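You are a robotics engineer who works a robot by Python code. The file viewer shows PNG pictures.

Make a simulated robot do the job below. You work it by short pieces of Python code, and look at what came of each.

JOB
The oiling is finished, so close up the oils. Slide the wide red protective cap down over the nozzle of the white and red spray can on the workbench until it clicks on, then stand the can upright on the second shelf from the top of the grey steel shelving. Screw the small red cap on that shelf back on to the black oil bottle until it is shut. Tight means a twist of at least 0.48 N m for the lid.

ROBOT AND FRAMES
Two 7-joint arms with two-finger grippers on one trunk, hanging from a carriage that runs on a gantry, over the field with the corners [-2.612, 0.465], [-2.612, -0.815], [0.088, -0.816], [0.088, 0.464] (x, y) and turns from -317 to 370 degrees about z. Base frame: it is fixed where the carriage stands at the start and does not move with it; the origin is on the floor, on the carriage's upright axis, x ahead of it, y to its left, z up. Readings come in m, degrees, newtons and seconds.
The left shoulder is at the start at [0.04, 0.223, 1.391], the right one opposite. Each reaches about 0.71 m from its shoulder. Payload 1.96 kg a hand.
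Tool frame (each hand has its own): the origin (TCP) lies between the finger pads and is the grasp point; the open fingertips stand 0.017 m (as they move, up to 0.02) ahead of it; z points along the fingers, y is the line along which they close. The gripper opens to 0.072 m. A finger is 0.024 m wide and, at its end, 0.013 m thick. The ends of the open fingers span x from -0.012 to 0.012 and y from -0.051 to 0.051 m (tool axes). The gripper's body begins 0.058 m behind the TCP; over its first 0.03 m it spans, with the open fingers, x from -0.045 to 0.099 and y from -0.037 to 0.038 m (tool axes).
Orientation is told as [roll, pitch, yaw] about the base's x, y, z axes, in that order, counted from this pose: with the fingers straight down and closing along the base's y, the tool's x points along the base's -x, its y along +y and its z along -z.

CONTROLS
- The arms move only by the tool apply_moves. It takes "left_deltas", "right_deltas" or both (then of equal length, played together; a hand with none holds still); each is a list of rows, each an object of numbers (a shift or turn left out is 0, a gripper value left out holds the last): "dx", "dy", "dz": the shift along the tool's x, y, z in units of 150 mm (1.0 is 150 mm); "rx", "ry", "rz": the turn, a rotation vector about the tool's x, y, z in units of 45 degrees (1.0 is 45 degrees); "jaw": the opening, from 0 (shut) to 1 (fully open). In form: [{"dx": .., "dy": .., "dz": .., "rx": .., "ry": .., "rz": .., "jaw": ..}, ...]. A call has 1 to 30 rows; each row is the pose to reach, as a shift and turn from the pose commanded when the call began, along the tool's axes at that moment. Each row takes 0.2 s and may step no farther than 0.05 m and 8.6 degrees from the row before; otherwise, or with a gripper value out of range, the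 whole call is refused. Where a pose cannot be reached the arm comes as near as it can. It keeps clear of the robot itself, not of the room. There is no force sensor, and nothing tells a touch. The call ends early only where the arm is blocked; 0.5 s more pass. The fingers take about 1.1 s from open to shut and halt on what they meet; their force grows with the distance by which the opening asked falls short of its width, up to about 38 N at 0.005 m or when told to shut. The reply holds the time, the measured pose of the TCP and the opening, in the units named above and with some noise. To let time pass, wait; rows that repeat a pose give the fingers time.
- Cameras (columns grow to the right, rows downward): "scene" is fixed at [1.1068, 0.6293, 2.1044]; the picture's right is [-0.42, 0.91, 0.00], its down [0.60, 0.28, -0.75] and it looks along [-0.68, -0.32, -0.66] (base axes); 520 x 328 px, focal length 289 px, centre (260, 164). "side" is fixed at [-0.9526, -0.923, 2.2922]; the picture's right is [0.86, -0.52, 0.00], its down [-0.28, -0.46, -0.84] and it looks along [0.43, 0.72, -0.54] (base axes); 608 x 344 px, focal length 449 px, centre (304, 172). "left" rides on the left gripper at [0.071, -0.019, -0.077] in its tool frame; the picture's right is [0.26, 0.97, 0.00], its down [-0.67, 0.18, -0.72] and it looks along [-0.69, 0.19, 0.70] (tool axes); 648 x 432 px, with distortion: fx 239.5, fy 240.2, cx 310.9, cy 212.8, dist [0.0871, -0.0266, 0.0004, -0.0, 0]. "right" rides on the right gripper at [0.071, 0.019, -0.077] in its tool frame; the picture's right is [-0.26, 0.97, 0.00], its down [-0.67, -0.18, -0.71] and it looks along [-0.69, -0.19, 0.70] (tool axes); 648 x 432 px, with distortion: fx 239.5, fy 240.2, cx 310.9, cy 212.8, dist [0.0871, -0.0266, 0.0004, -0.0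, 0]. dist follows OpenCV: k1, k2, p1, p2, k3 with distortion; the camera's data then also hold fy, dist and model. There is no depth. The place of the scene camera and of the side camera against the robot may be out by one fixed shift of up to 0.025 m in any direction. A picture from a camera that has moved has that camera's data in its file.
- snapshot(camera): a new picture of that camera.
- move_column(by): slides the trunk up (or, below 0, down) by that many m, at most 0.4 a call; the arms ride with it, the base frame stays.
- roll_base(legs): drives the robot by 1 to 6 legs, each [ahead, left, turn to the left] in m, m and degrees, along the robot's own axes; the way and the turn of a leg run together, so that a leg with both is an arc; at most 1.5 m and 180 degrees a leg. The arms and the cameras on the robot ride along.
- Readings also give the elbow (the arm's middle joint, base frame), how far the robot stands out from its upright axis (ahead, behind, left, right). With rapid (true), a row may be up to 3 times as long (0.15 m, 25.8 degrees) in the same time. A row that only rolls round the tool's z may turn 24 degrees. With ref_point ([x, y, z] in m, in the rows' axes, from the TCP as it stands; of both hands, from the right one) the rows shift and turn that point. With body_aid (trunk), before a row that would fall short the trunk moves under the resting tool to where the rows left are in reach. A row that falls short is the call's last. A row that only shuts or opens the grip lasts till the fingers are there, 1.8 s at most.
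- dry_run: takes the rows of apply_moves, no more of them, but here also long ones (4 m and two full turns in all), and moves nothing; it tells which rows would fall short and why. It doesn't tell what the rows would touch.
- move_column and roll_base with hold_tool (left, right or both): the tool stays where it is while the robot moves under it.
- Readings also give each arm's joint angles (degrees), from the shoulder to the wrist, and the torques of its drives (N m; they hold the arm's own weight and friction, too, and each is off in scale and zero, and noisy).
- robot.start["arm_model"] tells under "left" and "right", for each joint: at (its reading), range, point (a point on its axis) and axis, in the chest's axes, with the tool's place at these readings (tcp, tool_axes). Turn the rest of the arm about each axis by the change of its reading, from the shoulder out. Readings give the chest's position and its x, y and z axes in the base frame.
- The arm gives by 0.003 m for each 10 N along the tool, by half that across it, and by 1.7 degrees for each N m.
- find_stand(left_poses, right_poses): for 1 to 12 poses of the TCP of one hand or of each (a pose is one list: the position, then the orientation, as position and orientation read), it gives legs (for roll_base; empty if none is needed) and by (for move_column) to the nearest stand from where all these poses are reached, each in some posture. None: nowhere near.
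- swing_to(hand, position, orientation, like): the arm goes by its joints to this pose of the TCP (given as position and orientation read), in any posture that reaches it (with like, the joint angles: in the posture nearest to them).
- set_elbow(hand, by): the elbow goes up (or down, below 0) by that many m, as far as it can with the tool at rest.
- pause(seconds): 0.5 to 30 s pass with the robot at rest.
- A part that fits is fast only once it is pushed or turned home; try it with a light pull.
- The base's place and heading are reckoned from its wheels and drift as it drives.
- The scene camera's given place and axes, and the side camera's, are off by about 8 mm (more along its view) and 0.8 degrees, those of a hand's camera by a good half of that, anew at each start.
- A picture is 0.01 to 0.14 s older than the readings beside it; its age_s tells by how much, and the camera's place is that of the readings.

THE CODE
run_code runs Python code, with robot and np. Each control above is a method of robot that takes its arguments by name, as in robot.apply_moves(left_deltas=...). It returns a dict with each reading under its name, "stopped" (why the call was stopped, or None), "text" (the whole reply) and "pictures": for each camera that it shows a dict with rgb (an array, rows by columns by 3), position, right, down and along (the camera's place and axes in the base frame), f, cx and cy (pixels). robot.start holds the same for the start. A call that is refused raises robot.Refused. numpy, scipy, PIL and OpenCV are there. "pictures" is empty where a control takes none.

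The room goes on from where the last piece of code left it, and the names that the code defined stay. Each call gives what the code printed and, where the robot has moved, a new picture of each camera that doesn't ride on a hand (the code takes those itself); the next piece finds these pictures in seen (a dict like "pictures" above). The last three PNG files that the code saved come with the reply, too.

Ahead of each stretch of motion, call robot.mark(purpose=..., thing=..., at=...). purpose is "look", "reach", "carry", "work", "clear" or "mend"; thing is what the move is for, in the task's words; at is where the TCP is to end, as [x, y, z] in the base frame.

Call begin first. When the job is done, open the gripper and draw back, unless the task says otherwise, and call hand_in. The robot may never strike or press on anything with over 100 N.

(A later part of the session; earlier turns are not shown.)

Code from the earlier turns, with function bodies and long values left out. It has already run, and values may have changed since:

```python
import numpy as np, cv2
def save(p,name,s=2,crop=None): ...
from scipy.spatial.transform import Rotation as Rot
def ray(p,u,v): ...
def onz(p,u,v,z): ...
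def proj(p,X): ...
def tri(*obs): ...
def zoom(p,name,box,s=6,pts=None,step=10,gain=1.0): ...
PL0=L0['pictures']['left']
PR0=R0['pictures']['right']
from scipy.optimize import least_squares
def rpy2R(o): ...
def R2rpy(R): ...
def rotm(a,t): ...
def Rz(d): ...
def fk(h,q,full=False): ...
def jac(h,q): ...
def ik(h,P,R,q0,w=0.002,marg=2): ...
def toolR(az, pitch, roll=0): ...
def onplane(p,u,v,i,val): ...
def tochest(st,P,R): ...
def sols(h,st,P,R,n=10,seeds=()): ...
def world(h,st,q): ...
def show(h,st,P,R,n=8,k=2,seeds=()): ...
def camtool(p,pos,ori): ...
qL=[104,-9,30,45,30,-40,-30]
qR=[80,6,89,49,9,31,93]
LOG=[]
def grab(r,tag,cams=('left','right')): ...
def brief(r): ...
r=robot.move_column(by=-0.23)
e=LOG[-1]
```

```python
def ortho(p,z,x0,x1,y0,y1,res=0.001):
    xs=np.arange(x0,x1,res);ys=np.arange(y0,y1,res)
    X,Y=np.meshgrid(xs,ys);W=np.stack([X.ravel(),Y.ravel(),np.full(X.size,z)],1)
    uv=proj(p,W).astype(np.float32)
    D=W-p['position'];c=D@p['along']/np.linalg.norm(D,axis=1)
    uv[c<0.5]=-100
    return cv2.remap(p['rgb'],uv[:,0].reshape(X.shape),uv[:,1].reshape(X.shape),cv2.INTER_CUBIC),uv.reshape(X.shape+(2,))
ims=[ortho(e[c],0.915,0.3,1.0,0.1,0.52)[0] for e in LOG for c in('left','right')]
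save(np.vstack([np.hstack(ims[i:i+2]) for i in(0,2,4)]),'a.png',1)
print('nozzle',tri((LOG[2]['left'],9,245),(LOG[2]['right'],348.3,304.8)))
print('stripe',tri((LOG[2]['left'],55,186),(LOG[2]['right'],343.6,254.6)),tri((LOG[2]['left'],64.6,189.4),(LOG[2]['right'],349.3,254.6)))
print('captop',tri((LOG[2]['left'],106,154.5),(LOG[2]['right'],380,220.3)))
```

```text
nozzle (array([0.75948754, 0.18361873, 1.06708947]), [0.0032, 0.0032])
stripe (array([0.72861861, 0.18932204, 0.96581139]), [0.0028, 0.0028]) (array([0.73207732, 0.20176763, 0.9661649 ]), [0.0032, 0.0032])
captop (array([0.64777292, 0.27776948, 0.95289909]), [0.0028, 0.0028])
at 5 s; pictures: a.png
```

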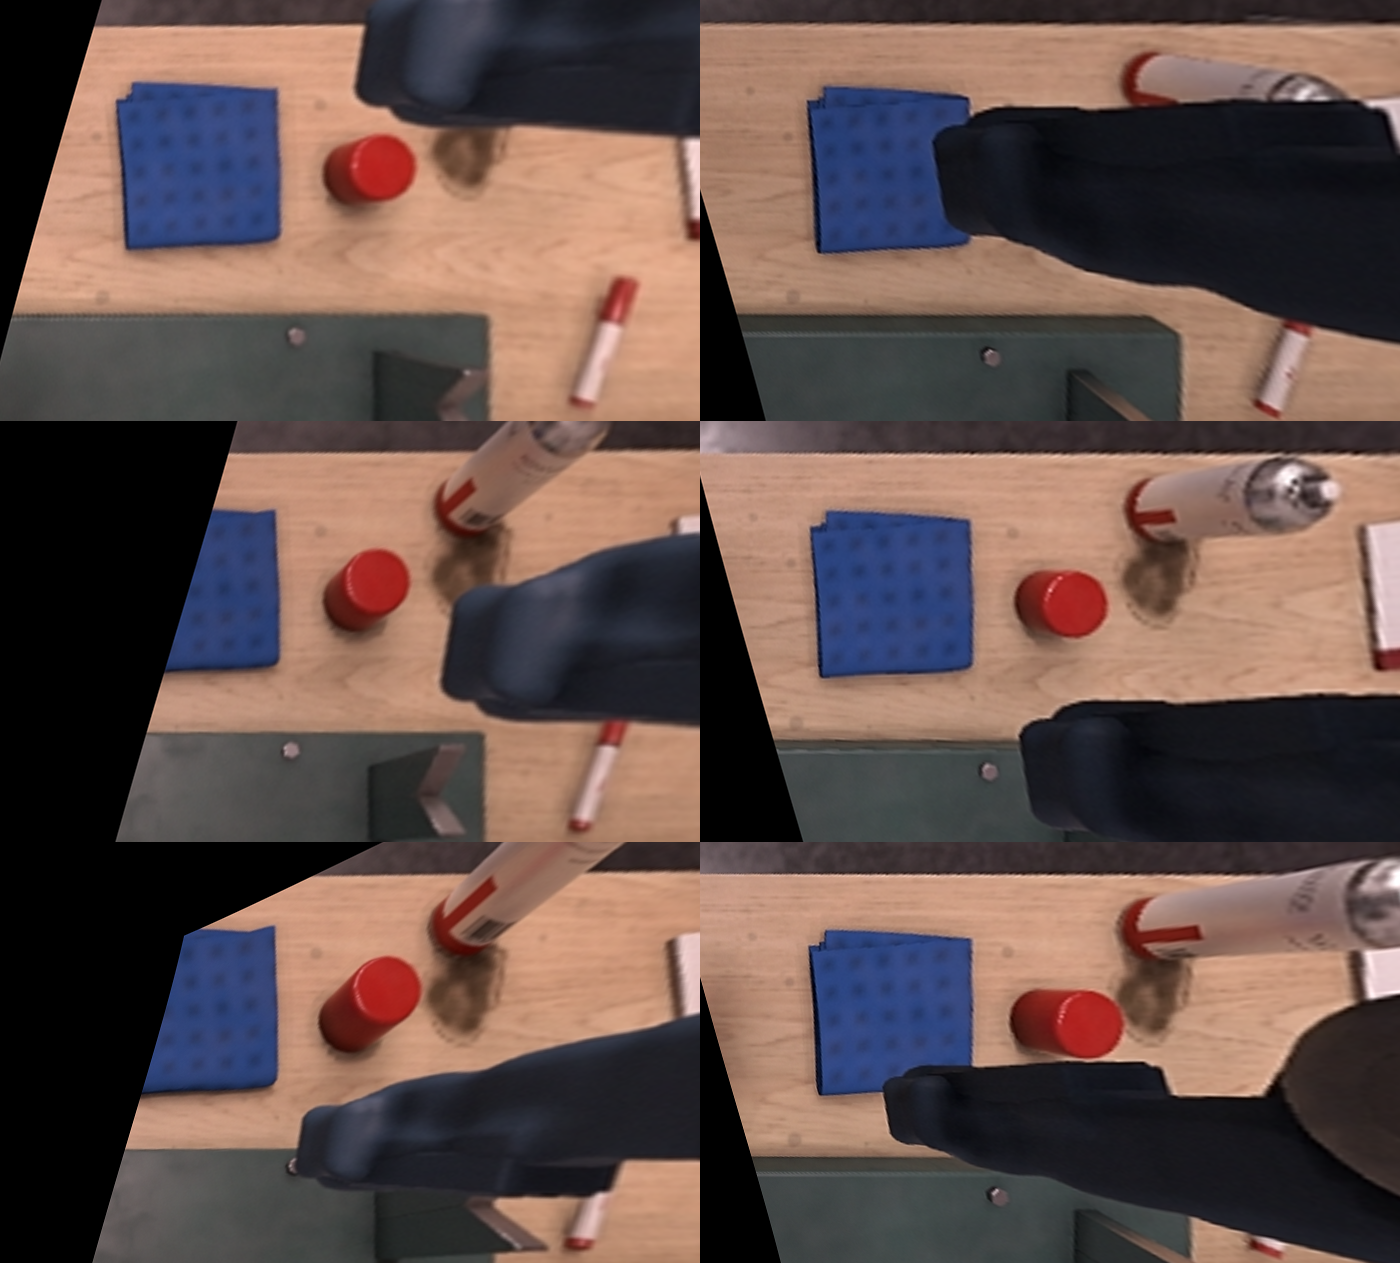

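```python
from scipy.spatial.transform import Slerp
from scipy.interpolate import CubicSpline, PchipInterpolator
CMD={}
def sync(r,hands=('left','right')):
    for h in hands: CMD[h]=(np.array(r[h+'_position'],float),rpy2R(r[h+'_orientation']))
def rows_for(h,poses,jaws=None):
    P0,R0_=CMD[h];rows=[];prev=np.zeros(3)
    for i,(P,R) in enumerate(poses):
        d=R0_.T@(np.array(P)-P0)/0.15
        rv=Rot.from_matrix(R0_.T@R).as_rotvec();a=np.linalg.norm(rv)
        if a>1e-6:
            alt=rv*(a-2*np.pi)/a
            if np.linalg.norm(alt-prev)<np.linalg.norm(rv-prev): rv=alt
        prev=rv;rv=rv/np.radians(45)
        row=dict(dx=float(d[0]),dy=float(d[1]),dz=float(d[2]),rx=float(rv[0]),ry=float(rv[1]),rz=float(rv[2]))
        if jaws is not None and jaws[i] is not None: row['jaw']=float(jaws[i])
        rows.append(row)
    return rows
def steps(h,poses):
    ps=[CMD[h]]+list(poses)
    return (max(np.linalg.norm(np.array(b[0])-a[0]) for a,b in zip(ps,ps[1:])),
            max(np.degrees(Rot.from_matrix(a[1].T@b[1]).magnitude()) for a,b in zip(ps,ps[1:])))
def ease(n,k=0.5):
    t=np.arange(1,n+1)/n; return (1-k)*t+k*(0.5-0.5*np.cos(np.pi*t))
def path(h,wps,n,k=0.5,start=None):
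    ps=[start or CMD[h]]+[(np.array(P,float),R) for P,R in wps]
    L=[max(np.linalg.norm(b[0]-a[0])/0.05,np.degrees(Rot.from_matrix(a[1].T@b[1]).magnitude())/8.6,1e-4) for a,b in zip(ps,ps[1:])]
    s=np.r_[0,np.cumsum(L)];s/=s[-1];t=np.clip(ease(n,k),0,1)
    P=PchipInterpolator(s,np.array([p[0] for p in ps]))(t) if len(ps)>2 else ps[0][0]+np.outer(t,ps[1][0]-ps[0][0])
    R=Slerp(s,Rot.from_matrix([p[1] for p in ps]))(t).as_matrix()
    return list(zip(P,R))
LAST=LOG[-1]['r']
def stand(r=None):
    r=r or LAST;c=r['chest position'];a=r['chest axes'][0]
    return (c[0],c[1],np.degrees(np.arctan2(a[1],a[0])),c[2])
def args(left=None,right=None,lj=None,rj=None):
    kw={}
    if left is not None: kw['left_deltas']=rows_for('left',left,lj)
    if right is not None: kw['right_deltas']=rows_for('right',right,rj)
    return kw
def dry(**k):
    for h in('left','right'):
        if k.get(h) is not None: print(h,len(k[h]),'max step',np.round(steps(h,k[h]),4))
    print(robot.dry_run(**args(**k))['text'])
def go(tag,quiet=False,cams=('left','right'),**k):
    global LAST
    r=robot.apply_moves(**args(**k));LAST=r
    for h in('left','right'):
        if k.get(h) is not None: CMD[h]=(np.array(k[h][-1][0],float),k[h][-1][1])
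    if r['stopped']: print('STOPPED',r['text'])
    elif not quiet: brief(r)
    for h in('left','right'):
        print(h,'meas-cmd mm',((np.array(r[h+'_position'])-CMD[h][0])*1000).round(1),'deg',np.degrees(Rot.from_matrix(rpy2R(r[h+'_orientation'])@CMD[h][1].T).as_rotvec()).round(2))
    e=grab(r,tag,cams);e['cmd']=dict(CMD);return e
def jpath(h,q1,n,k=0.4,st=None,q0=None):
    st=st or stand();q0=np.array(q0 if q0 is not None else LAST[h+'_joint angles']);out=[]
    for t in ease(n,k):
        P,R=fk(h,q0+(np.array(q1)-q0)*t);out.append((Rz(st[2])@P+[st[0],st[1],st[3]],Rz(st[2])@R))
    return out
def track(h,poses,st=None,q0=None,every=2):
    st=st or stand();q=np.array(q0 if q0 is not None else LAST[h+'_joint angles'],float)
    for i,(P,R) in enumerate(poses):
        q,e,a=ik(h,*tochest(st,P,R),q)
        if i%every==0 or i==len(poses)-1:
            w=world(h,st,q);print(i,np.round(P,3),'z',R[:,2].round(2),'q',q.round(0),'el',w[3].round(2),'wr',w[5].round(2),'ERR' if e>.002 else '')
    return q
sync(LAST)
st=stand();print(st)
for h in('left','right'): print(h,world(h,st,LAST[h+'_joint angles'])[-1].round(4),LAST[h+'_position'])
CAN=np.array([0.758,0.183]);CAP=np.array([0.648,0.278])
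RR=toolR(20,6,180);RL=toolR(-25,79)
PRpre=np.r_[CAN,0.985]-0.135*RR[:,2]+[0,0,0.01]
PLpre=np.r_[CAP,0.94]-0.11*RL[:,2]
print(PRpre,PLpre)
qR1,_,_=ik('right',*tochest(st,PRpre,RR),[85,20,70,90,-15,30,85]);print(qR1.round(0))
pr=jpath('right',qR1,26);pr[-1]=(PRpre,RR)
track('right',pr)
pl=path('left',[(PLpre+[-0.04,0.05,0.07],toolR(-18,82)),(PLpre,RL)],26)
track('left',pl,every=4)
dry(left=pl,right=pr)
```

```text
(0.0848, 0.1702, np.float64(0.08021403891183722), 1.1633)
left [0.4215 0.5531 1.2231] [0.4226, 0.5525, 1.2235]
right [0.3352 0.2185 1.202 ] [0.3359, 0.2184, 1.2024]
[0.63183644 0.13708022 1.00911134] [0.62897752 0.28687033 1.04797899]
[ 82.  28.  67.  96. -28.  48.  81.]
0 [0.345 0.223 1.198] z [ 0.01  0.04 -1.  ] q [159.  -6.  75.  87.  61. -68.  14.] el [0.23 0.   1.4 ] wr [0.34 0.22 1.37] 
2 [0.368 0.234 1.187] z [ 0.03  0.13 -0.99] q [153.  -4.  76.  87.  58. -60.  17.] el [ 0.25 -0.01  1.39] wr [0.36 0.21 1.36] 
4 [0.393 0.25  1.175] z [ 0.06  0.25 -0.97] q [146.  -1.  77.  88.  54. -52.  20.] el [ 0.27 -0.02  1.38] wr [0.38 0.21 1.34] 
6 [0.419 0.269 1.163] z [ 0.08  0.4  -0.91] q [139.   2.  78.  88.  49. -42.  25.] el [ 0.3  -0.03  1.36] wr [0.41 0.2  1.32] 
8 [0.445 0.287 1.153] z [ 0.1   0.56 -0.82] q [131.   5.  80.  89.  44. -31.  29.] el [ 0.33 -0.05  1.33] wr [0.43 0.19 1.3 ] 
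10 [0.473 0.302 1.146] z [ 0.15  0.71 -0.69] q [122.   9.  81.  90.  37. -20.  34.] el [ 0.35 -0.06  1.3 ] wr [0.45 0.18 1.27] 
12 [0.502 0.309 1.14 ] z [ 0.22  0.82 -0.53] q [113.  12.  83.  91.  29.  -9.  39.] el [ 0.37 -0.08  1.26] wr [0.46 0.17 1.23] 
14 [0.533 0.305 1.132] z [ 0.33  0.87 -0.37] q [104.  16.  85.  92.  21.   1.  44.] el [ 0.38 -0.1   1.22] wr [0.48 0.15 1.2 ] 
16 [0.564 0.288 1.12 ] z [ 0.47  0.85 -0.22] q [95. 19. 86. 93. 12. 11. 49.] el [ 0.38 -0.11  1.18] wr [0.48 0.14 1.16] 
18 [0.591 0.26  1.102] z [ 0.61  0.78 -0.12] q [86. 23. 88. 94.  3. 20. 53.] el [ 0.38 -0.13  1.14] wr [0.49 0.12 1.12] 
20 [0.612 0.225 1.078] z [ 0.74  0.67 -0.07] q [78. 25. 89. 95. -6. 28. 57.] el [ 0.37 -0.14  1.11] wr [0.48 0.11 1.09] 
22 [0.626 0.188 1.05 ] z [ 0.84  0.53 -0.07] q [ 72.  27.  89.  96. -15.  35.  60.] el [ 0.36 -0.15  1.09] wr [0.48 0.1  1.06] 
24 [0.631 0.153 1.022] z [ 0.91  0.4  -0.09] q [ 66.  29.  90.  96. -23.  41.  62.] el [ 0.35 -0.15  1.07] wr [0.47 0.08 1.04] 
25 [0.632 0.137 1.009] z [ 0.93  0.34 -0.1 ] q [ 64.  30.  90.  97. -26.  43.  63.] el [ 0.34 -0.16  1.06] wr [0.47 0.08 1.03] 
0 [0.428 0.545 1.223] z [ 0.01 -0.   -1.  ] q [162.   1. -48.  83. -66. -76.  18.] el [0.22 0.42 1.41] wr [0.43 0.55 1.4 ] 
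4 [0.458 0.505 1.215] z [ 0.03 -0.01 -1.  ] q [160.  -1. -41.  82. -64. -73.  21.] el [0.23 0.41 1.4 ] wr [0.45 0.51 1.39] 
8 [0.498 0.454 1.197] z [ 0.06 -0.01 -1.  ] q [156.  -5. -34.  79. -62. -68.  24.] el [0.25 0.39 1.39] wr [0.49 0.46 1.37] 
12 [0.539 0.4   1.167] z [ 0.09 -0.02 -1.  ] q [149.  -8. -27.  74. -59. -63.  26.] el [0.28 0.37 1.37] wr [0.52 0.4  1.34] 
16 [0.578 0.351 1.13 ] z [ 0.12 -0.04 -0.99] q [140. -11. -22.  67. -55. -58.  26.] el [0.31 0.35 1.35] wr [0.56 0.36 1.3 ] 
20 [0.607 0.314 1.092] z [ 0.15 -0.06 -0.99] q [132. -13. -20.  59. -52. -55.  25.] el [0.33 0.34 1.31] wr [0.58 0.32 1.26] 
24 [0.626 0.291 1.055] z [ 0.17 -0.08 -0.98] q [124. -14. -19.  53. -49. -52.  23.] el [0.35 0.34 1.29] wr [0.6  0.3  1.22] 
25 [0.629 0.287 1.048] z [ 0.17 -0.08 -0.98] q [123. -15. -19.  52. -48. -51.  22.] el [0.35 0.34 1.28] wr [0.6  0.3  1.22] 
left 26 max step [0.0189 1.2903]
right 26 max step [0.0242 9.1831]
every row is in reach
at 5 s; pictures: scene, side
```

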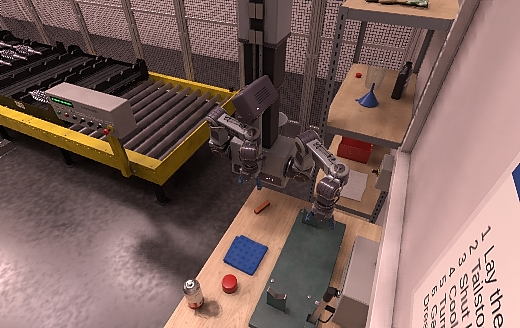

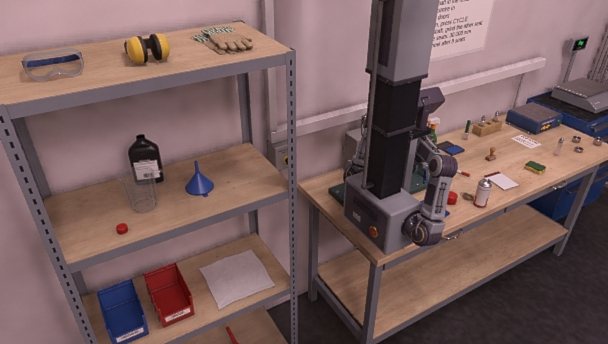

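```python
rv=Rot.from_matrix(RR@CMD['right'][1].T).as_rotvec();print(np.degrees(rv),np.degrees(np.linalg.norm(rv)))
n=26
Rs=[p[1] for p in path('right',[(PRpre,RR)],n,0.3)]
t=ease(n,0.5);P0=CMD['right'][0]
pr=[(P0+(PRpre-P0)*[a,a,a**1.25],R) for a,R in zip(t,Rs)]
track('right',pr)
dry(left=pl,right=pr)
```

```text
[ 109.75971165   19.35359856 -121.90050938] 165.1710939142148
0 [0.342 0.217 1.201] z [-0.01  0.05 -1.  ] q [158.  -4.  76.  89.  62. -68.  18.] el [ 0.23 -0.01  1.4 ] wr [0.34 0.21 1.37] 
2 [0.358 0.212 1.195] z [-0.01  0.17 -0.98] q [151.   4.  80.  93.  61. -60.  27.] el [ 0.26 -0.04  1.39] wr [0.36 0.18 1.37] 
4 [0.377 0.207 1.186] z [-0.    0.31 -0.95] q [143.  11.  83.  98.  59. -50.  37.] el [ 0.28 -0.08  1.37] wr [0.38 0.15 1.35] 
6 [0.401 0.201 1.173] z [ 0.04  0.44 -0.9 ] q [136.  19.  85. 103.  56. -40.  46.] el [ 0.3  -0.11  1.35] wr [0.39 0.12 1.33] 
8 [0.427 0.193 1.158] z [ 0.1   0.57 -0.82] q [129.  26.  86. 108.  51. -30.  54.] el [ 0.32 -0.14  1.32] wr [0.41 0.1  1.3 ] 
10 [0.455 0.186 1.141] z [ 0.2   0.67 -0.72] q [122.  33.  85. 112.  45. -18.  61.] el [ 0.33 -0.17  1.29] wr [0.42 0.07 1.26] 
12 [0.484 0.178 1.121] z [ 0.31  0.73 -0.6 ] q [114.  38.  84. 115.  38.  -6.  65.] el [ 0.33 -0.19  1.25] wr [0.43 0.05 1.23] 
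14 [0.513 0.17  1.101] z [ 0.44  0.76 -0.49] q [106.  42.  83. 116.  30.   6.  68.] el [ 0.33 -0.2   1.22] wr [0.44 0.04 1.18] 
16 [0.541 0.162 1.08 ] z [ 0.56  0.74 -0.37] q [ 98.  43.  82. 116.  20.  17.  69.] el [ 0.33 -0.21  1.19] wr [0.44 0.03 1.15] 
18 [0.567 0.155 1.06 ] z [ 0.68  0.68 -0.28] q [ 90.  42.  81. 113.   8.  26.  69.] el [ 0.34 -0.21  1.16] wr [0.45 0.04 1.11] 
20 [0.59  0.148 1.042] z [ 0.78  0.59 -0.2 ] q [ 83.  40.  81. 109.  -4.  33.  69.] el [ 0.34 -0.2   1.13] wr [0.46 0.05 1.08] 
22 [0.61  0.143 1.027] z [ 0.86  0.49 -0.15] q [ 77.  36.  81. 104. -15.  38.  68.] el [ 0.35 -0.18  1.11] wr [0.46 0.06 1.05] 
24 [0.626 0.139 1.014] z [ 0.91  0.39 -0.12] q [ 72.  32.  81.  99. -24.  43.  69.] el [ 0.35 -0.17  1.09] wr [0.47 0.07 1.03] 
25 [0.632 0.137 1.009] z [ 0.93  0.34 -0.1 ] q [ 71.  30.  81.  96. -27.  45.  70.] el [ 0.35 -0.16  1.08] wr [0.47 0.08 1.03] 
left 26 max step [0.0189 1.2903]
right 26 max step [0.0182 7.4333]
every row is in reach
at 5 s; pictures: scene, side
```

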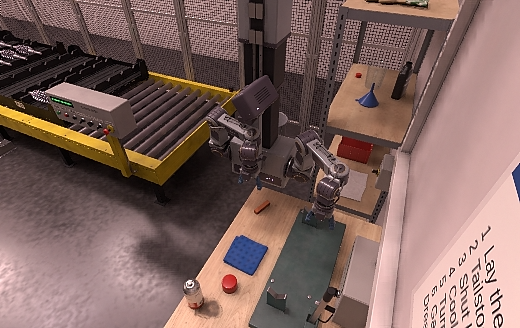

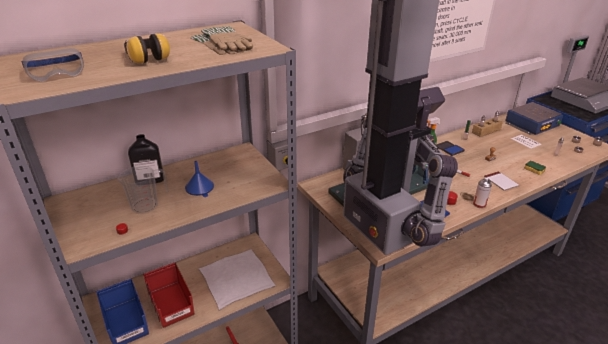

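```python
robot.mark(purpose='reach',thing='wide red protective cap (left hand) and spray can (right hand)',at=[0.648,0.278,0.94])
e=go('mid',left=pl[:15],right=pr[:15])
if not e['r']['stopped']:
    e=go('pre',left=pl[15:],right=pr[15:])
save(e['left'],'l.png');save(e['right'],'r.png')
save(np.hstack([LOG[-2]['left']['rgb'],LOG[-2]['right']['rgb']]),'c.png',1)
```

```text
stopped : None
time : 8.2
left_position : [0.5581, 0.3751, 1.146]
left_orientation : [-0.4, -6.1, -13.8]
left_finger_gap : 0.0721
left_joint angles : [145.3, -9.5, -23.6, 71.7, -56.1, -60.9, 25.5]
left_joint torques : [18.31, 0.11, -1.63, -4.1, 0.04, 0.2, -0.13]
left_elbow : [0.2935, 0.362, 1.3582]
right_position : [0.5114, 0.1685, 1.0984]
right_orientation : [49.0, 42.3, -60.1]
right_finger_gap : 0.072
right_joint angles : [105.9, 41.8, 84.1, 116.5, 30.6, 5.8, 68.3]
right_joint torques : [10.81, -0.2, 5.69, -1.39, -1.91, 0.24, -0.01]
right_elbow : [0.3328, -0.2073, 1.2157]
robot x, y, heading : [0.0859, 0.1674, 0.1]
chest position : [0.0855, 0.1701, 1.1593]
left meas-cmd mm [-1.2  0.4 -2.5] deg [-0.1   0.3   0.41]
right meas-cmd mm [-1.6 -1.2 -2.3] deg [0.17 0.2  0.13]
stopped : None
time : 10.9
left_position : [0.6271, 0.2879, 1.0447]
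left_orientation : [-0.2, -10.9, -25.0]
left_finger_gap : 0.0721
left_joint angles : [123.9, -14.7, -17.9, 53.7, -46.3, -51.2, 20.7]
left_joint torques : [21.83, 1.17, -1.18, -4.26, 0.13, 0.34, -0.11]
left_elbow : [0.3488, 0.3377, 1.2815]
right_position : [0.6318, 0.1382, 1.0058]
right_orientation : [-1.5, 84.0, -161.4]
right_finger_gap : 0.072
right_joint angles : [69.6, 29.5, 82.1, 96.6, -27.5, 44.5, 68.3]
right_joint torques : [12.33, -1.2, 5.58, 2.37, -1.81, -0.2, 0.0]
right_elbow : [0.3507, -0.1585, 1.0743]
robot x, y, heading : [0.0859, 0.1674, 0.1]
chest position : [0.0861, 0.1706, 1.1607]
left meas-cmd mm [-1.9  1.  -3.3] deg [-0.14  0.17 -0.04]
right meas-cmd mm [-0.   1.1 -3.3] deg [0.15 0.05 0.09]
at 11 s; pictures: scene, side, l.png, r.png, c.png
```

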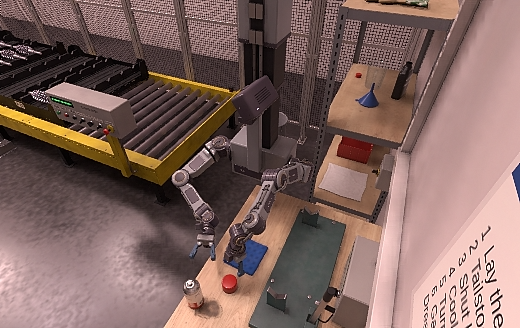

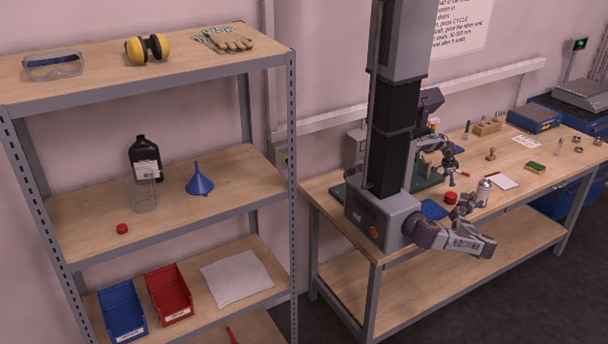

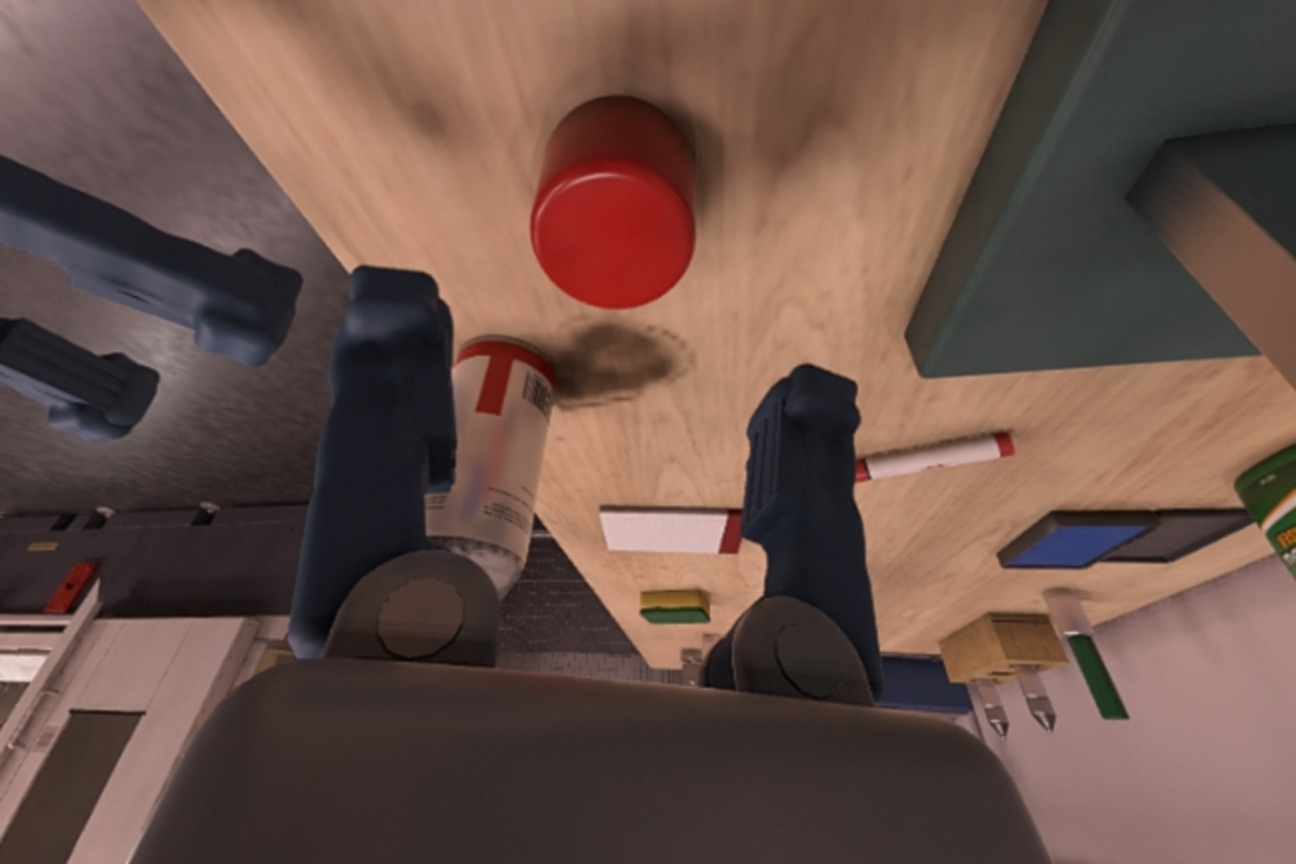

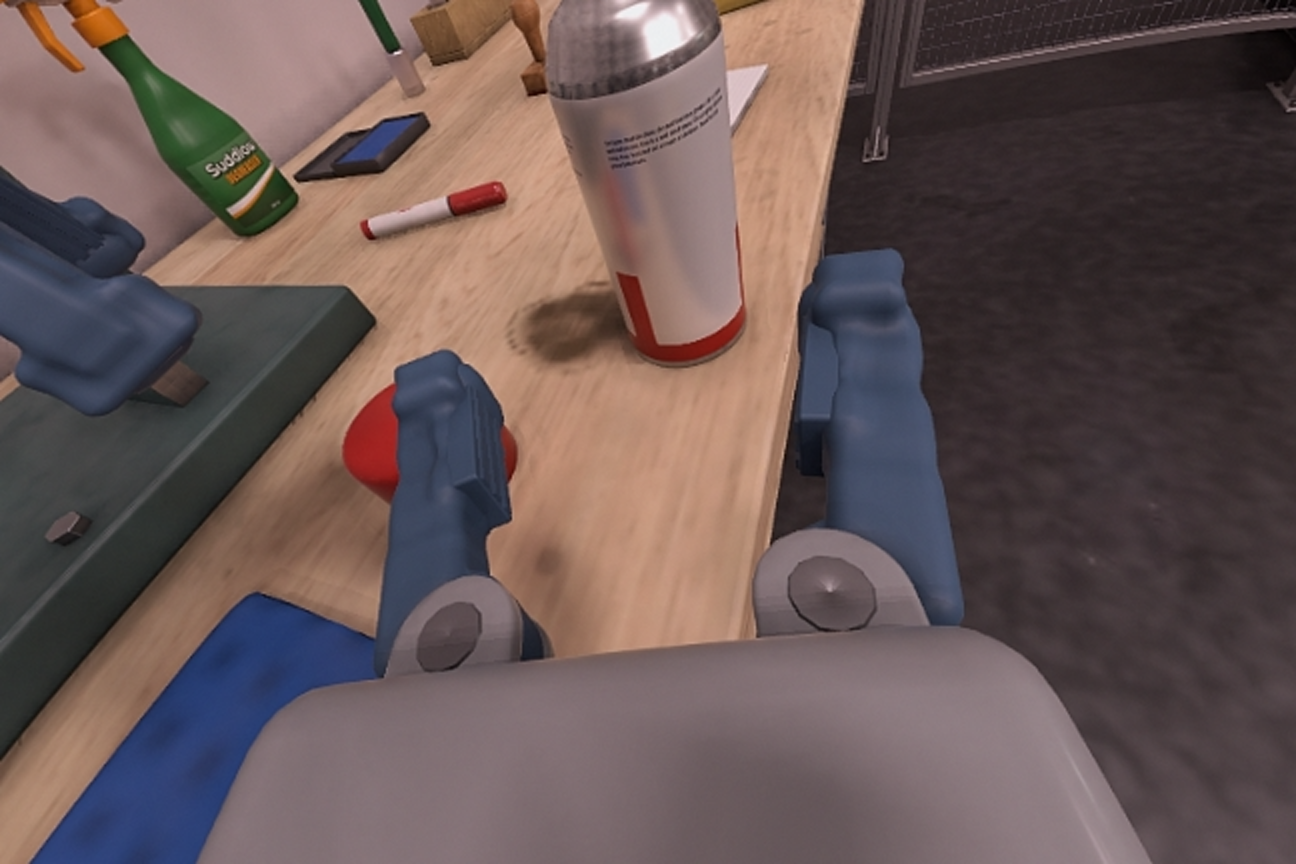

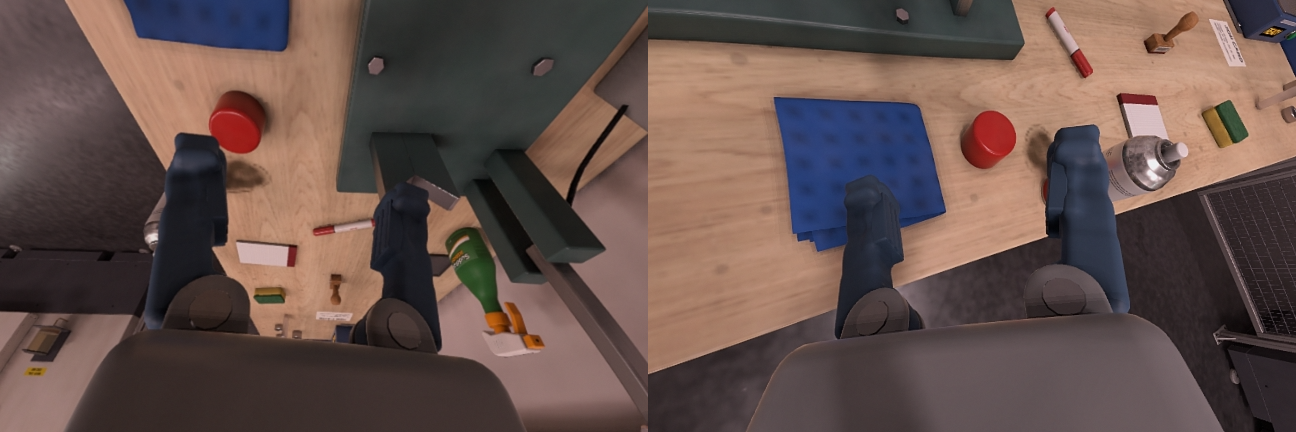

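```python
from scipy.ndimage import gaussian_filter, binary_erosion
CAM={'left':np.zeros(6),'right':np.zeros(6)}   # mount corrections in the tool frame: shift, rotvec
def corr(e,h,c=None,dv=None):
    p=dict(e[h]);c=CAM[h] if c is None else c
    R=rpy2R(e['r'][h+'_orientation']);Q=Rot.from_rotvec(R@c[3:]).as_matrix()
    pos=np.array(p['position'])+R@c[:3]
    if dv is not None:
        Q=Rot.from_rotvec(dv[3:]).as_matrix()@Q;pos=pos+dv[:3]
    p['position']=pos
    A=np.array([p['right'],p['down'],p['along']],float);U,_,Vt=np.linalg.svd(A);A=U@Vt
    p['right'],p['down'],p['along']=Q@A[0],Q@A[1],Q@A[2]
    return p
BOX=(0.25,1.15,0.11,0.56)
def wood(p,z=0.915):
    im,uv=ortho(p,z,*BOX);f=im.astype(float)
    r_,g_,b_=[gaussian_filter(f[...,i],1.5) for i in range(3)]
    m=(r_>70)&(g_/(r_+1)>0.62)&(g_/(r_+1)<0.86)&(b_/(g_+1)<0.92)&(b_/(g_+1)>0.55)
    m&=(uv[...,0]>3)&(uv[...,0]<644)&(uv[...,1]>3)&(uv[...,1]<428)
    m=binary_erosion(m,iterations=4)
    g=np.log(f.mean(2)+5);w=m.astype(float)
    hp=(gaussian_filter(g*w,1.6)/(gaussian_filter(w,1.6)+1e-6)-gaussian_filter(g*w,7)/(gaussian_filter(w,7)+1e-6))*w
    return hp.astype(np.float32),m,uv
views=[(i,h) for i in range(1,5) for h in('left','right')]
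def match_all(views,ZB=0.915,S=14,Hh=24):
    W={v:wood(corr(LOG[v[0]],v[1]),ZB) for v in views};tracks=[]
    for ref in [(3,'left'),(3,'right'),(2,'right'),(4,'left'),(4,'right')]:
        hp,m,uv=W[ref]
        mm=cv2.blur(m.astype(np.float32),(2*Hh+1,2*Hh+1))>0.93
        c=cv2.goodFeaturesToTrack(np.clip(hp,-.05,.05),60,0.02,22,mask=mm.astype(np.uint8),blockSize=21)
        if c is None: continue
        for x,y in c[:,0].astype(int):
            if min(x,y)<Hh+S or x>=hp.shape[1]-Hh-S or y>=hp.shape[0]-Hh-S: continue
            T=hp[y-Hh:y+Hh+1,x-Hh:x+Hh+1];ob={ref:uv[y,x].astype(float)}
            for v in views:
                if v==ref or W[v][1][y-Hh:y+Hh+1,x-Hh:x+Hh+1].mean()<0.85: continue
                C=cv2.matchTemplate(W[v][0][y-Hh-S:y+Hh+S+1,x-Hh-S:x+Hh+S+1],T,cv2.TM_CCOEFF_NORMED)
                _,mx,_,(a,b)=cv2.minMaxLoc(C)
                if mx<0.62 or min(a,b)<1 or max(a,b)>2*S-1: continue
                da=.5*(C[b,a-1]-C[b,a+1])/(C[b,a-1]-2*mx+C[b,a+1]);db=.5*(C[b-1,a]-C[b+1,a])/(C[b-1,a]-2*mx+C[b+1,a])
                X=[BOX[0]+(x+a+da-S)*.001,BOX[2]+(y+b+db-S)*.001,ZB]
                ob[v]=proj(corr(LOG[v[0]],v[1]),X)[0]
            if len(ob)>1: tracks.append((np.array([BOX[0]+x*.001,BOX[2]+y*.001]),ob))
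    return tracks,W
tracks,W=match_all(views)
print(len(tracks),{v:sum(v in t[1] for t in tracks) for v in views})
save(np.vstack([np.hstack([np.clip(128+W[(i,h)][0]*2500,0,255).astype(np.uint8) for h in('left','right')]) for i in (2,3,4)]),'a.png',0.8)
zoom(LOG[4]['left'],'b.png',(150,120,460,360),4,gain=2.0,step=20)
zoom(LOG[4]['right'],'c.png',(180,110,490,350),4,gain=1.5,step=20)
```

```text
212 {(1, 'left'): 64, (1, 'right'): 132, (2, 'left'): 69, (2, 'right'): 75, (3, 'left'): 162, (3, 'right'): 154, (4, 'left'): 130, (4, 'right'): 16}
at 11 s; pictures: a.png, b.png, c.png
```

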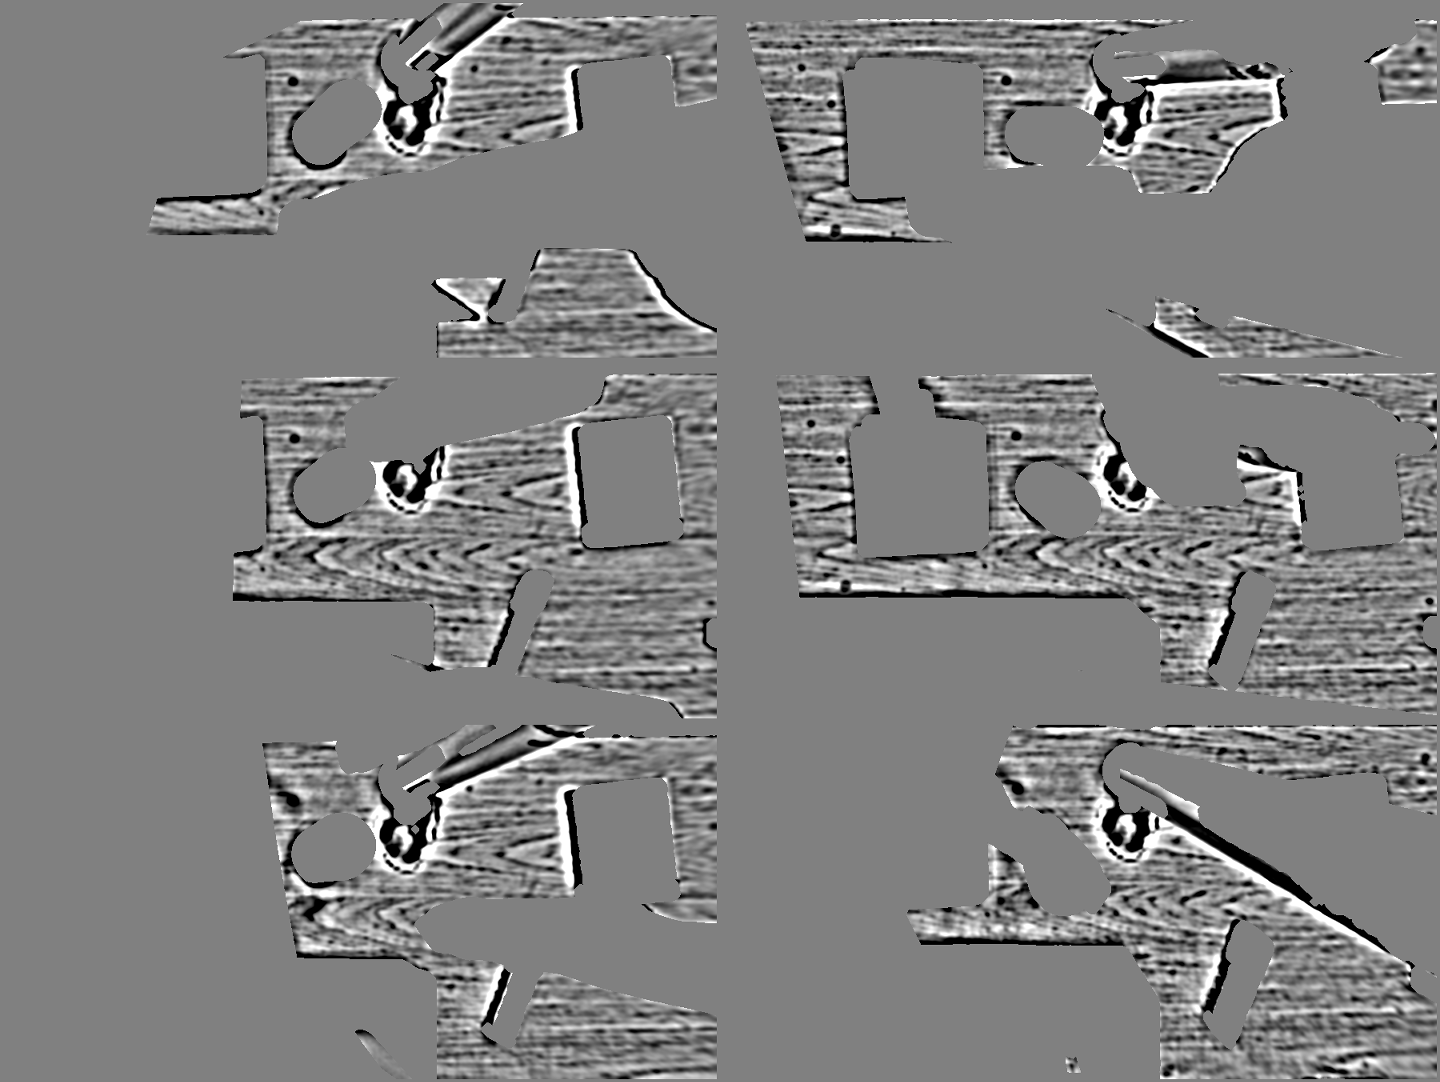

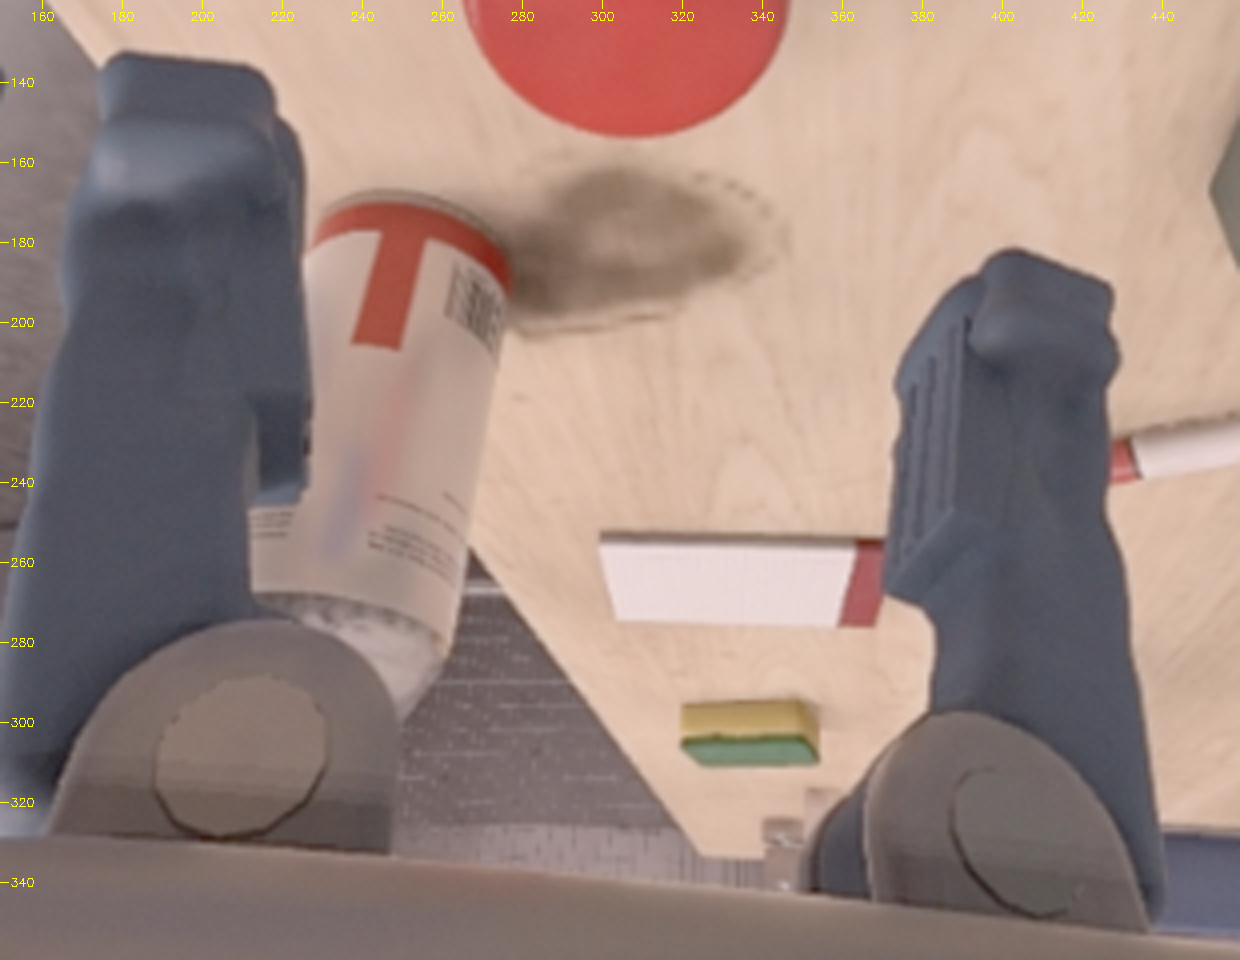

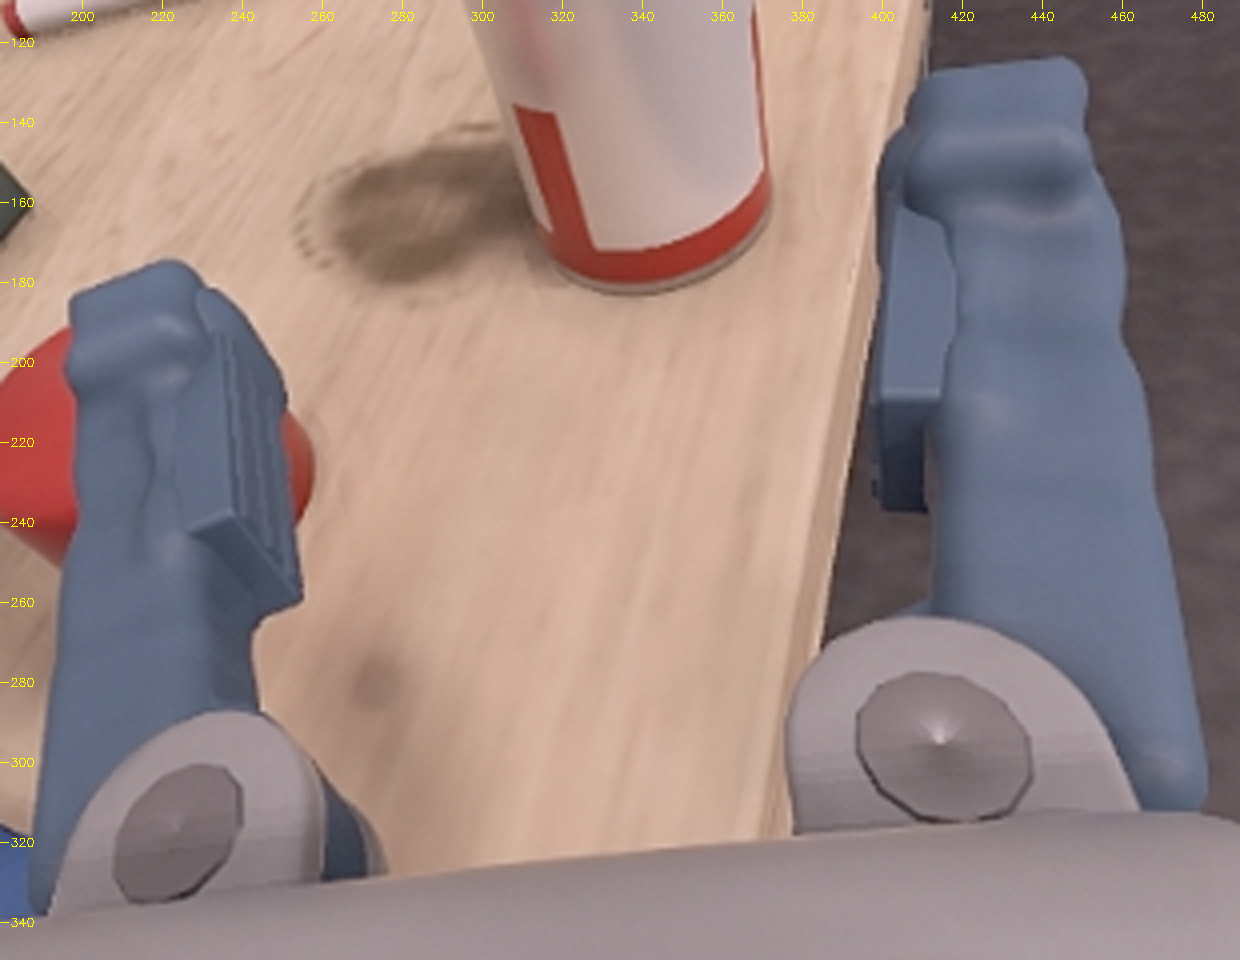

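```python
NOM={}
for h in('left','right'):
    cs=[camtool(e[h],e['r'][h+'_position'],e['r'][h+'_orientation']) for e in LOG]
    print(h,np.array([np.r_[c['position'],c['along']] for c in cs]).round(4))
    NOM[h]=dict(cs[0])
    for k in('position','right','down','along'): NOM[h][k]=np.mean([c[k] for c in cs],0)
def toolcam(h,c=None):
    c=CAM[h] if c is None else c;p=dict(NOM[h]);Q=Rot.from_rotvec(c[3:]).as_matrix()
    p['position']=p['position']+c[:3]
    A=np.array([p['right'],p['down'],p['along']],float);U,_,Vt=np.linalg.svd(A);A=U@Vt
    p['right'],p['down'],p['along']=Q@A[0],Q@A[1],Q@A[2];return p
GF={'left':np.array([[209.8,308.3],[403.5,330],[226,219],[387.5,247.5],[225,244],[370.5,267.5]]),
    'right':np.array([[224.2,317.8],[415.5,296],[237.5,237.5],[398.5,209.5],[254.5,259],[398.5,235.5]])}
def gpts(g): return np.array([[g[0],-g[1],g[2]],[g[0],g[1],g[2]],[g[3],-g[4],g[5]],[g[3],g[4],g[5]],[-g[3],-g[4],g[5]],[-g[3],g[4],g[5]]])
def rays(p,uv):
    K=np.array([[p['f'],0,p['cx']],[0,p['fy'],p['cy']],[0,0,1.]])
    return cv2.undistortPointsIter(np.array(uv,float).reshape(-1,1,2),K,np.array(p['dist'],float),None,None,(3,100,1e-9))[:,0]
def BA(tracks,views,sp=0.0007,sr=0.0015):
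    idx={v:np.array([i for i,t in enumerate(tracks) if v in t[1]]) for v in views}
    obs={v:np.array([tracks[i][1][v] for i in idx[v]]) for v in views}
    nrm={v:rays(LOG[v[0]][v[1]],obs[v]) for v in views}
    nv=len(views)
    def unpack(x): return {'left':x[:6],'right':x[6:12]},x[12:18],x[18],x[19:].reshape(nv,6)
    wt={v:np.ones(len(idx[v])) for v in views}
    def f(x,ret=False):
        C,g,zb,dv=unpack(x);ps={v:corr(LOG[v[0]],v[1],C[v[1]],dv[k]) for k,v in enumerate(views)}
        acc=np.zeros((len(tracks),3));ws=np.zeros(len(tracks))
        for v in views:
            p=ps[v];d=nrm[v][:,:1]*p['right']+nrm[v][:,1:]*p['down']+p['along'];s=(zb-p['position'][2])/d[:,2]
            w=wt[v]/s**2;acc[idx[v]]+=w[:,None]*(p['position']+d*s[:,None]);ws[idx[v]]+=w
        X=acc/ws[:,None];res={v:proj(ps[v],X[idx[v]])-obs[v] for v in views}
        gr=np.concatenate([(proj(toolcam(h,C[h]),gpts(g))-GF[h]).ravel() for h in C])
        if ret: return res,gr
        return np.concatenate([(res[v]*np.sqrt(wt[v])[:,None]).ravel()/0.6 for v in views]+[gr/1.0]+[C[h]/np.array([.004]*3+[.008]*3) for h in C]+[(dv/np.array([sp]*3+[sr]*3)).ravel()])
    x=np.r_[CAM['left'],CAM['right'],[.018,.0225,-.055,.009,.029,-.02],0.915,np.zeros(nv*6)]
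    for it in range(4):
        s=least_squares(f,x,x_scale=0.003);x=s.x;res,gr=f(x,True)
        for v in views: wt[v]=1/(1+(np.linalg.norm(res[v],axis=1)/0.6)**2)**(1 if it<2 else 1.5)
    sd=np.sqrt(np.diag(np.linalg.inv(s.jac.T@s.jac)))
    C,g,zb,dv=unpack(x)
    for h,o in(('left',0),('right',6)): print(h,(C[h][:3]*1e3).round(1),np.degrees(C[h][3:]).round(2),'sd',(sd[o:o+3]*1e3).round(1),np.degrees(sd[o+3:o+6]).round(2))
    print('g',g.round(4),'zb',round(zb,4),round(sd[18],4),'gr',gr.round(1))
    for k,v in enumerate(views): print(v,len(idx[v]),'med',np.median(np.linalg.norm(res[v],axis=1)).round(2),(dv[k,:3]*1e3).round(1),np.degrees(dv[k,3:]).round(2))
    return C,g,zb,dict(zip(views,dv))
C,G,ZB,DV=BA(tracks,views);CAM.update(C)
tracks,W=match_all(views,ZB,S=6)
C,G,ZB,DV=BA(tracks,views);CAM.update(C)
```

```text
left [[ 0.0721 -0.0197 -0.0793 -0.6883  0.1896  0.7003]
 [ 0.0716 -0.0185 -0.0776 -0.6887  0.1901  0.6997]
 [ 0.0729 -0.019  -0.0764 -0.6908  0.1883  0.6981]
 [ 0.0721 -0.0213 -0.0791 -0.6906  0.1853  0.6991]
 [ 0.0716 -0.0213 -0.0785 -0.6914  0.1884  0.6974]]
right [[ 0.0719  0.0178 -0.0755 -0.6905 -0.1851  0.6993]
 [ 0.072   0.0195 -0.076  -0.6904 -0.1852  0.6993]
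 [ 0.0709  0.019  -0.0767 -0.6902 -0.1864  0.6992]
 [ 0.0729  0.0203 -0.0777 -0.6912 -0.1876  0.6977]
 [ 0.0724  0.0198 -0.0784 -0.6889 -0.1877  0.7002]]
left [-1.9  2.4  3.1] [ 0.25  0.43 -0.1 ] sd [0.9 0.3 1.1] [0.07 0.08 0.1 ]
right [-2.8 -2.8 -0.2] [ 0.28 -0.01  0.15] sd [1.  0.3 1.2] [0.09 0.07 0.1 ]
g [ 0.0082  0.0258 -0.0499  0.0072  0.0292 -0.0203] zb 0.9015 0.0011 gr [-0.3  0.3 -0.4  0.   0.4 -0.5 -0.  -0.5  0.3  0.4  0.4 -0.3 -0.4 -0.4
 -0.2  0.   0.6  0.6  0.1  0.1 -0.2 -0.3  0.7  0.5]
(1, 'left') 64 med 0.16 [ 0.  -0.4  0.2] [-0.07 -0.02 -0.08]
(1, 'right') 132 med 0.1 [-0.3 -0.4 -0.1] [-0.06  0.04 -0.  ]
(2, 'left') 69 med 0.13 [ 0.  -0.1  0.2] [-0.02  0.01  0.01]
(2, 'right') 75 med 0.08 [-0.5 -0.  -0.1] [ 0.    0.03 -0.01]
(3, 'left') 162 med 0.09 [ 0.1  0.3 -0.4] [0.08 0.01 0.  ]
(3, 'right') 154 med 0.11 [ 0.5  0.3 -0.3] [-0.01 -0.01  0.01]
(4, 'left') 130 med 0.09 [0.4 0.1 0.6] [-0.02 -0.02  0.07]
(4, 'right') 16 med 0.22 [-0.2  0.2 -0.1] [ 0.    0.04 -0.04]
left [-2.2  2.4  3.4] [ 0.23  0.45 -0.09] sd [0.9 0.3 1.1] [0.06 0.07 0.09]
right [-3.  -2.9  0.2] [ 0.26 -0.04  0.16] sd [0.9 0.3 1.1] [0.08 0.06 0.08]
g [ 0.0082  0.0257 -0.0497  0.0071  0.0291 -0.0202] zb 0.9011 0.001 gr [-0.3  0.3 -0.3 -0.   0.3 -0.5 -0.  -0.6  0.3  0.4  0.4 -0.4 -0.3 -0.3
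 -0.2  0.   0.6  0.7  0.1  0.1 -0.2 -0.2  0.7  0.5]
(1, 'left') 92 med 0.13 [ 0.1 -0.4  0.2] [-0.08 -0.03 -0.07]
(1, 'right') 156 med 0.09 [-0.4 -0.4 -0.1] [-0.07  0.05  0.  ]
(2, 'left') 91 med 0.15 [ 0.1 -0.1  0.4] [-0.02  0.01  0.  ]
(2, 'right') 93 med 0.08 [-0.6  0.  -0.1] [ 0.    0.04 -0.  ]
(3, 'left') 205 med 0.11 [ 0.1  0.2 -0.4] [ 0.1   0.01 -0.01]
(3, 'right') 196 med 0.11 [ 0.5  0.3 -0.3] [-0.   -0.02  0.03]
(4, 'left') 161 med 0.11 [0.5 0.1 0.5] [-0.01 -0.02  0.07]
(4, 'right') 158 med 0.14 [-0.3  0.3 -0.1] [ 0.01  0.08 -0.05]
at 11 s; pictures: none, as the robot has not moved
```

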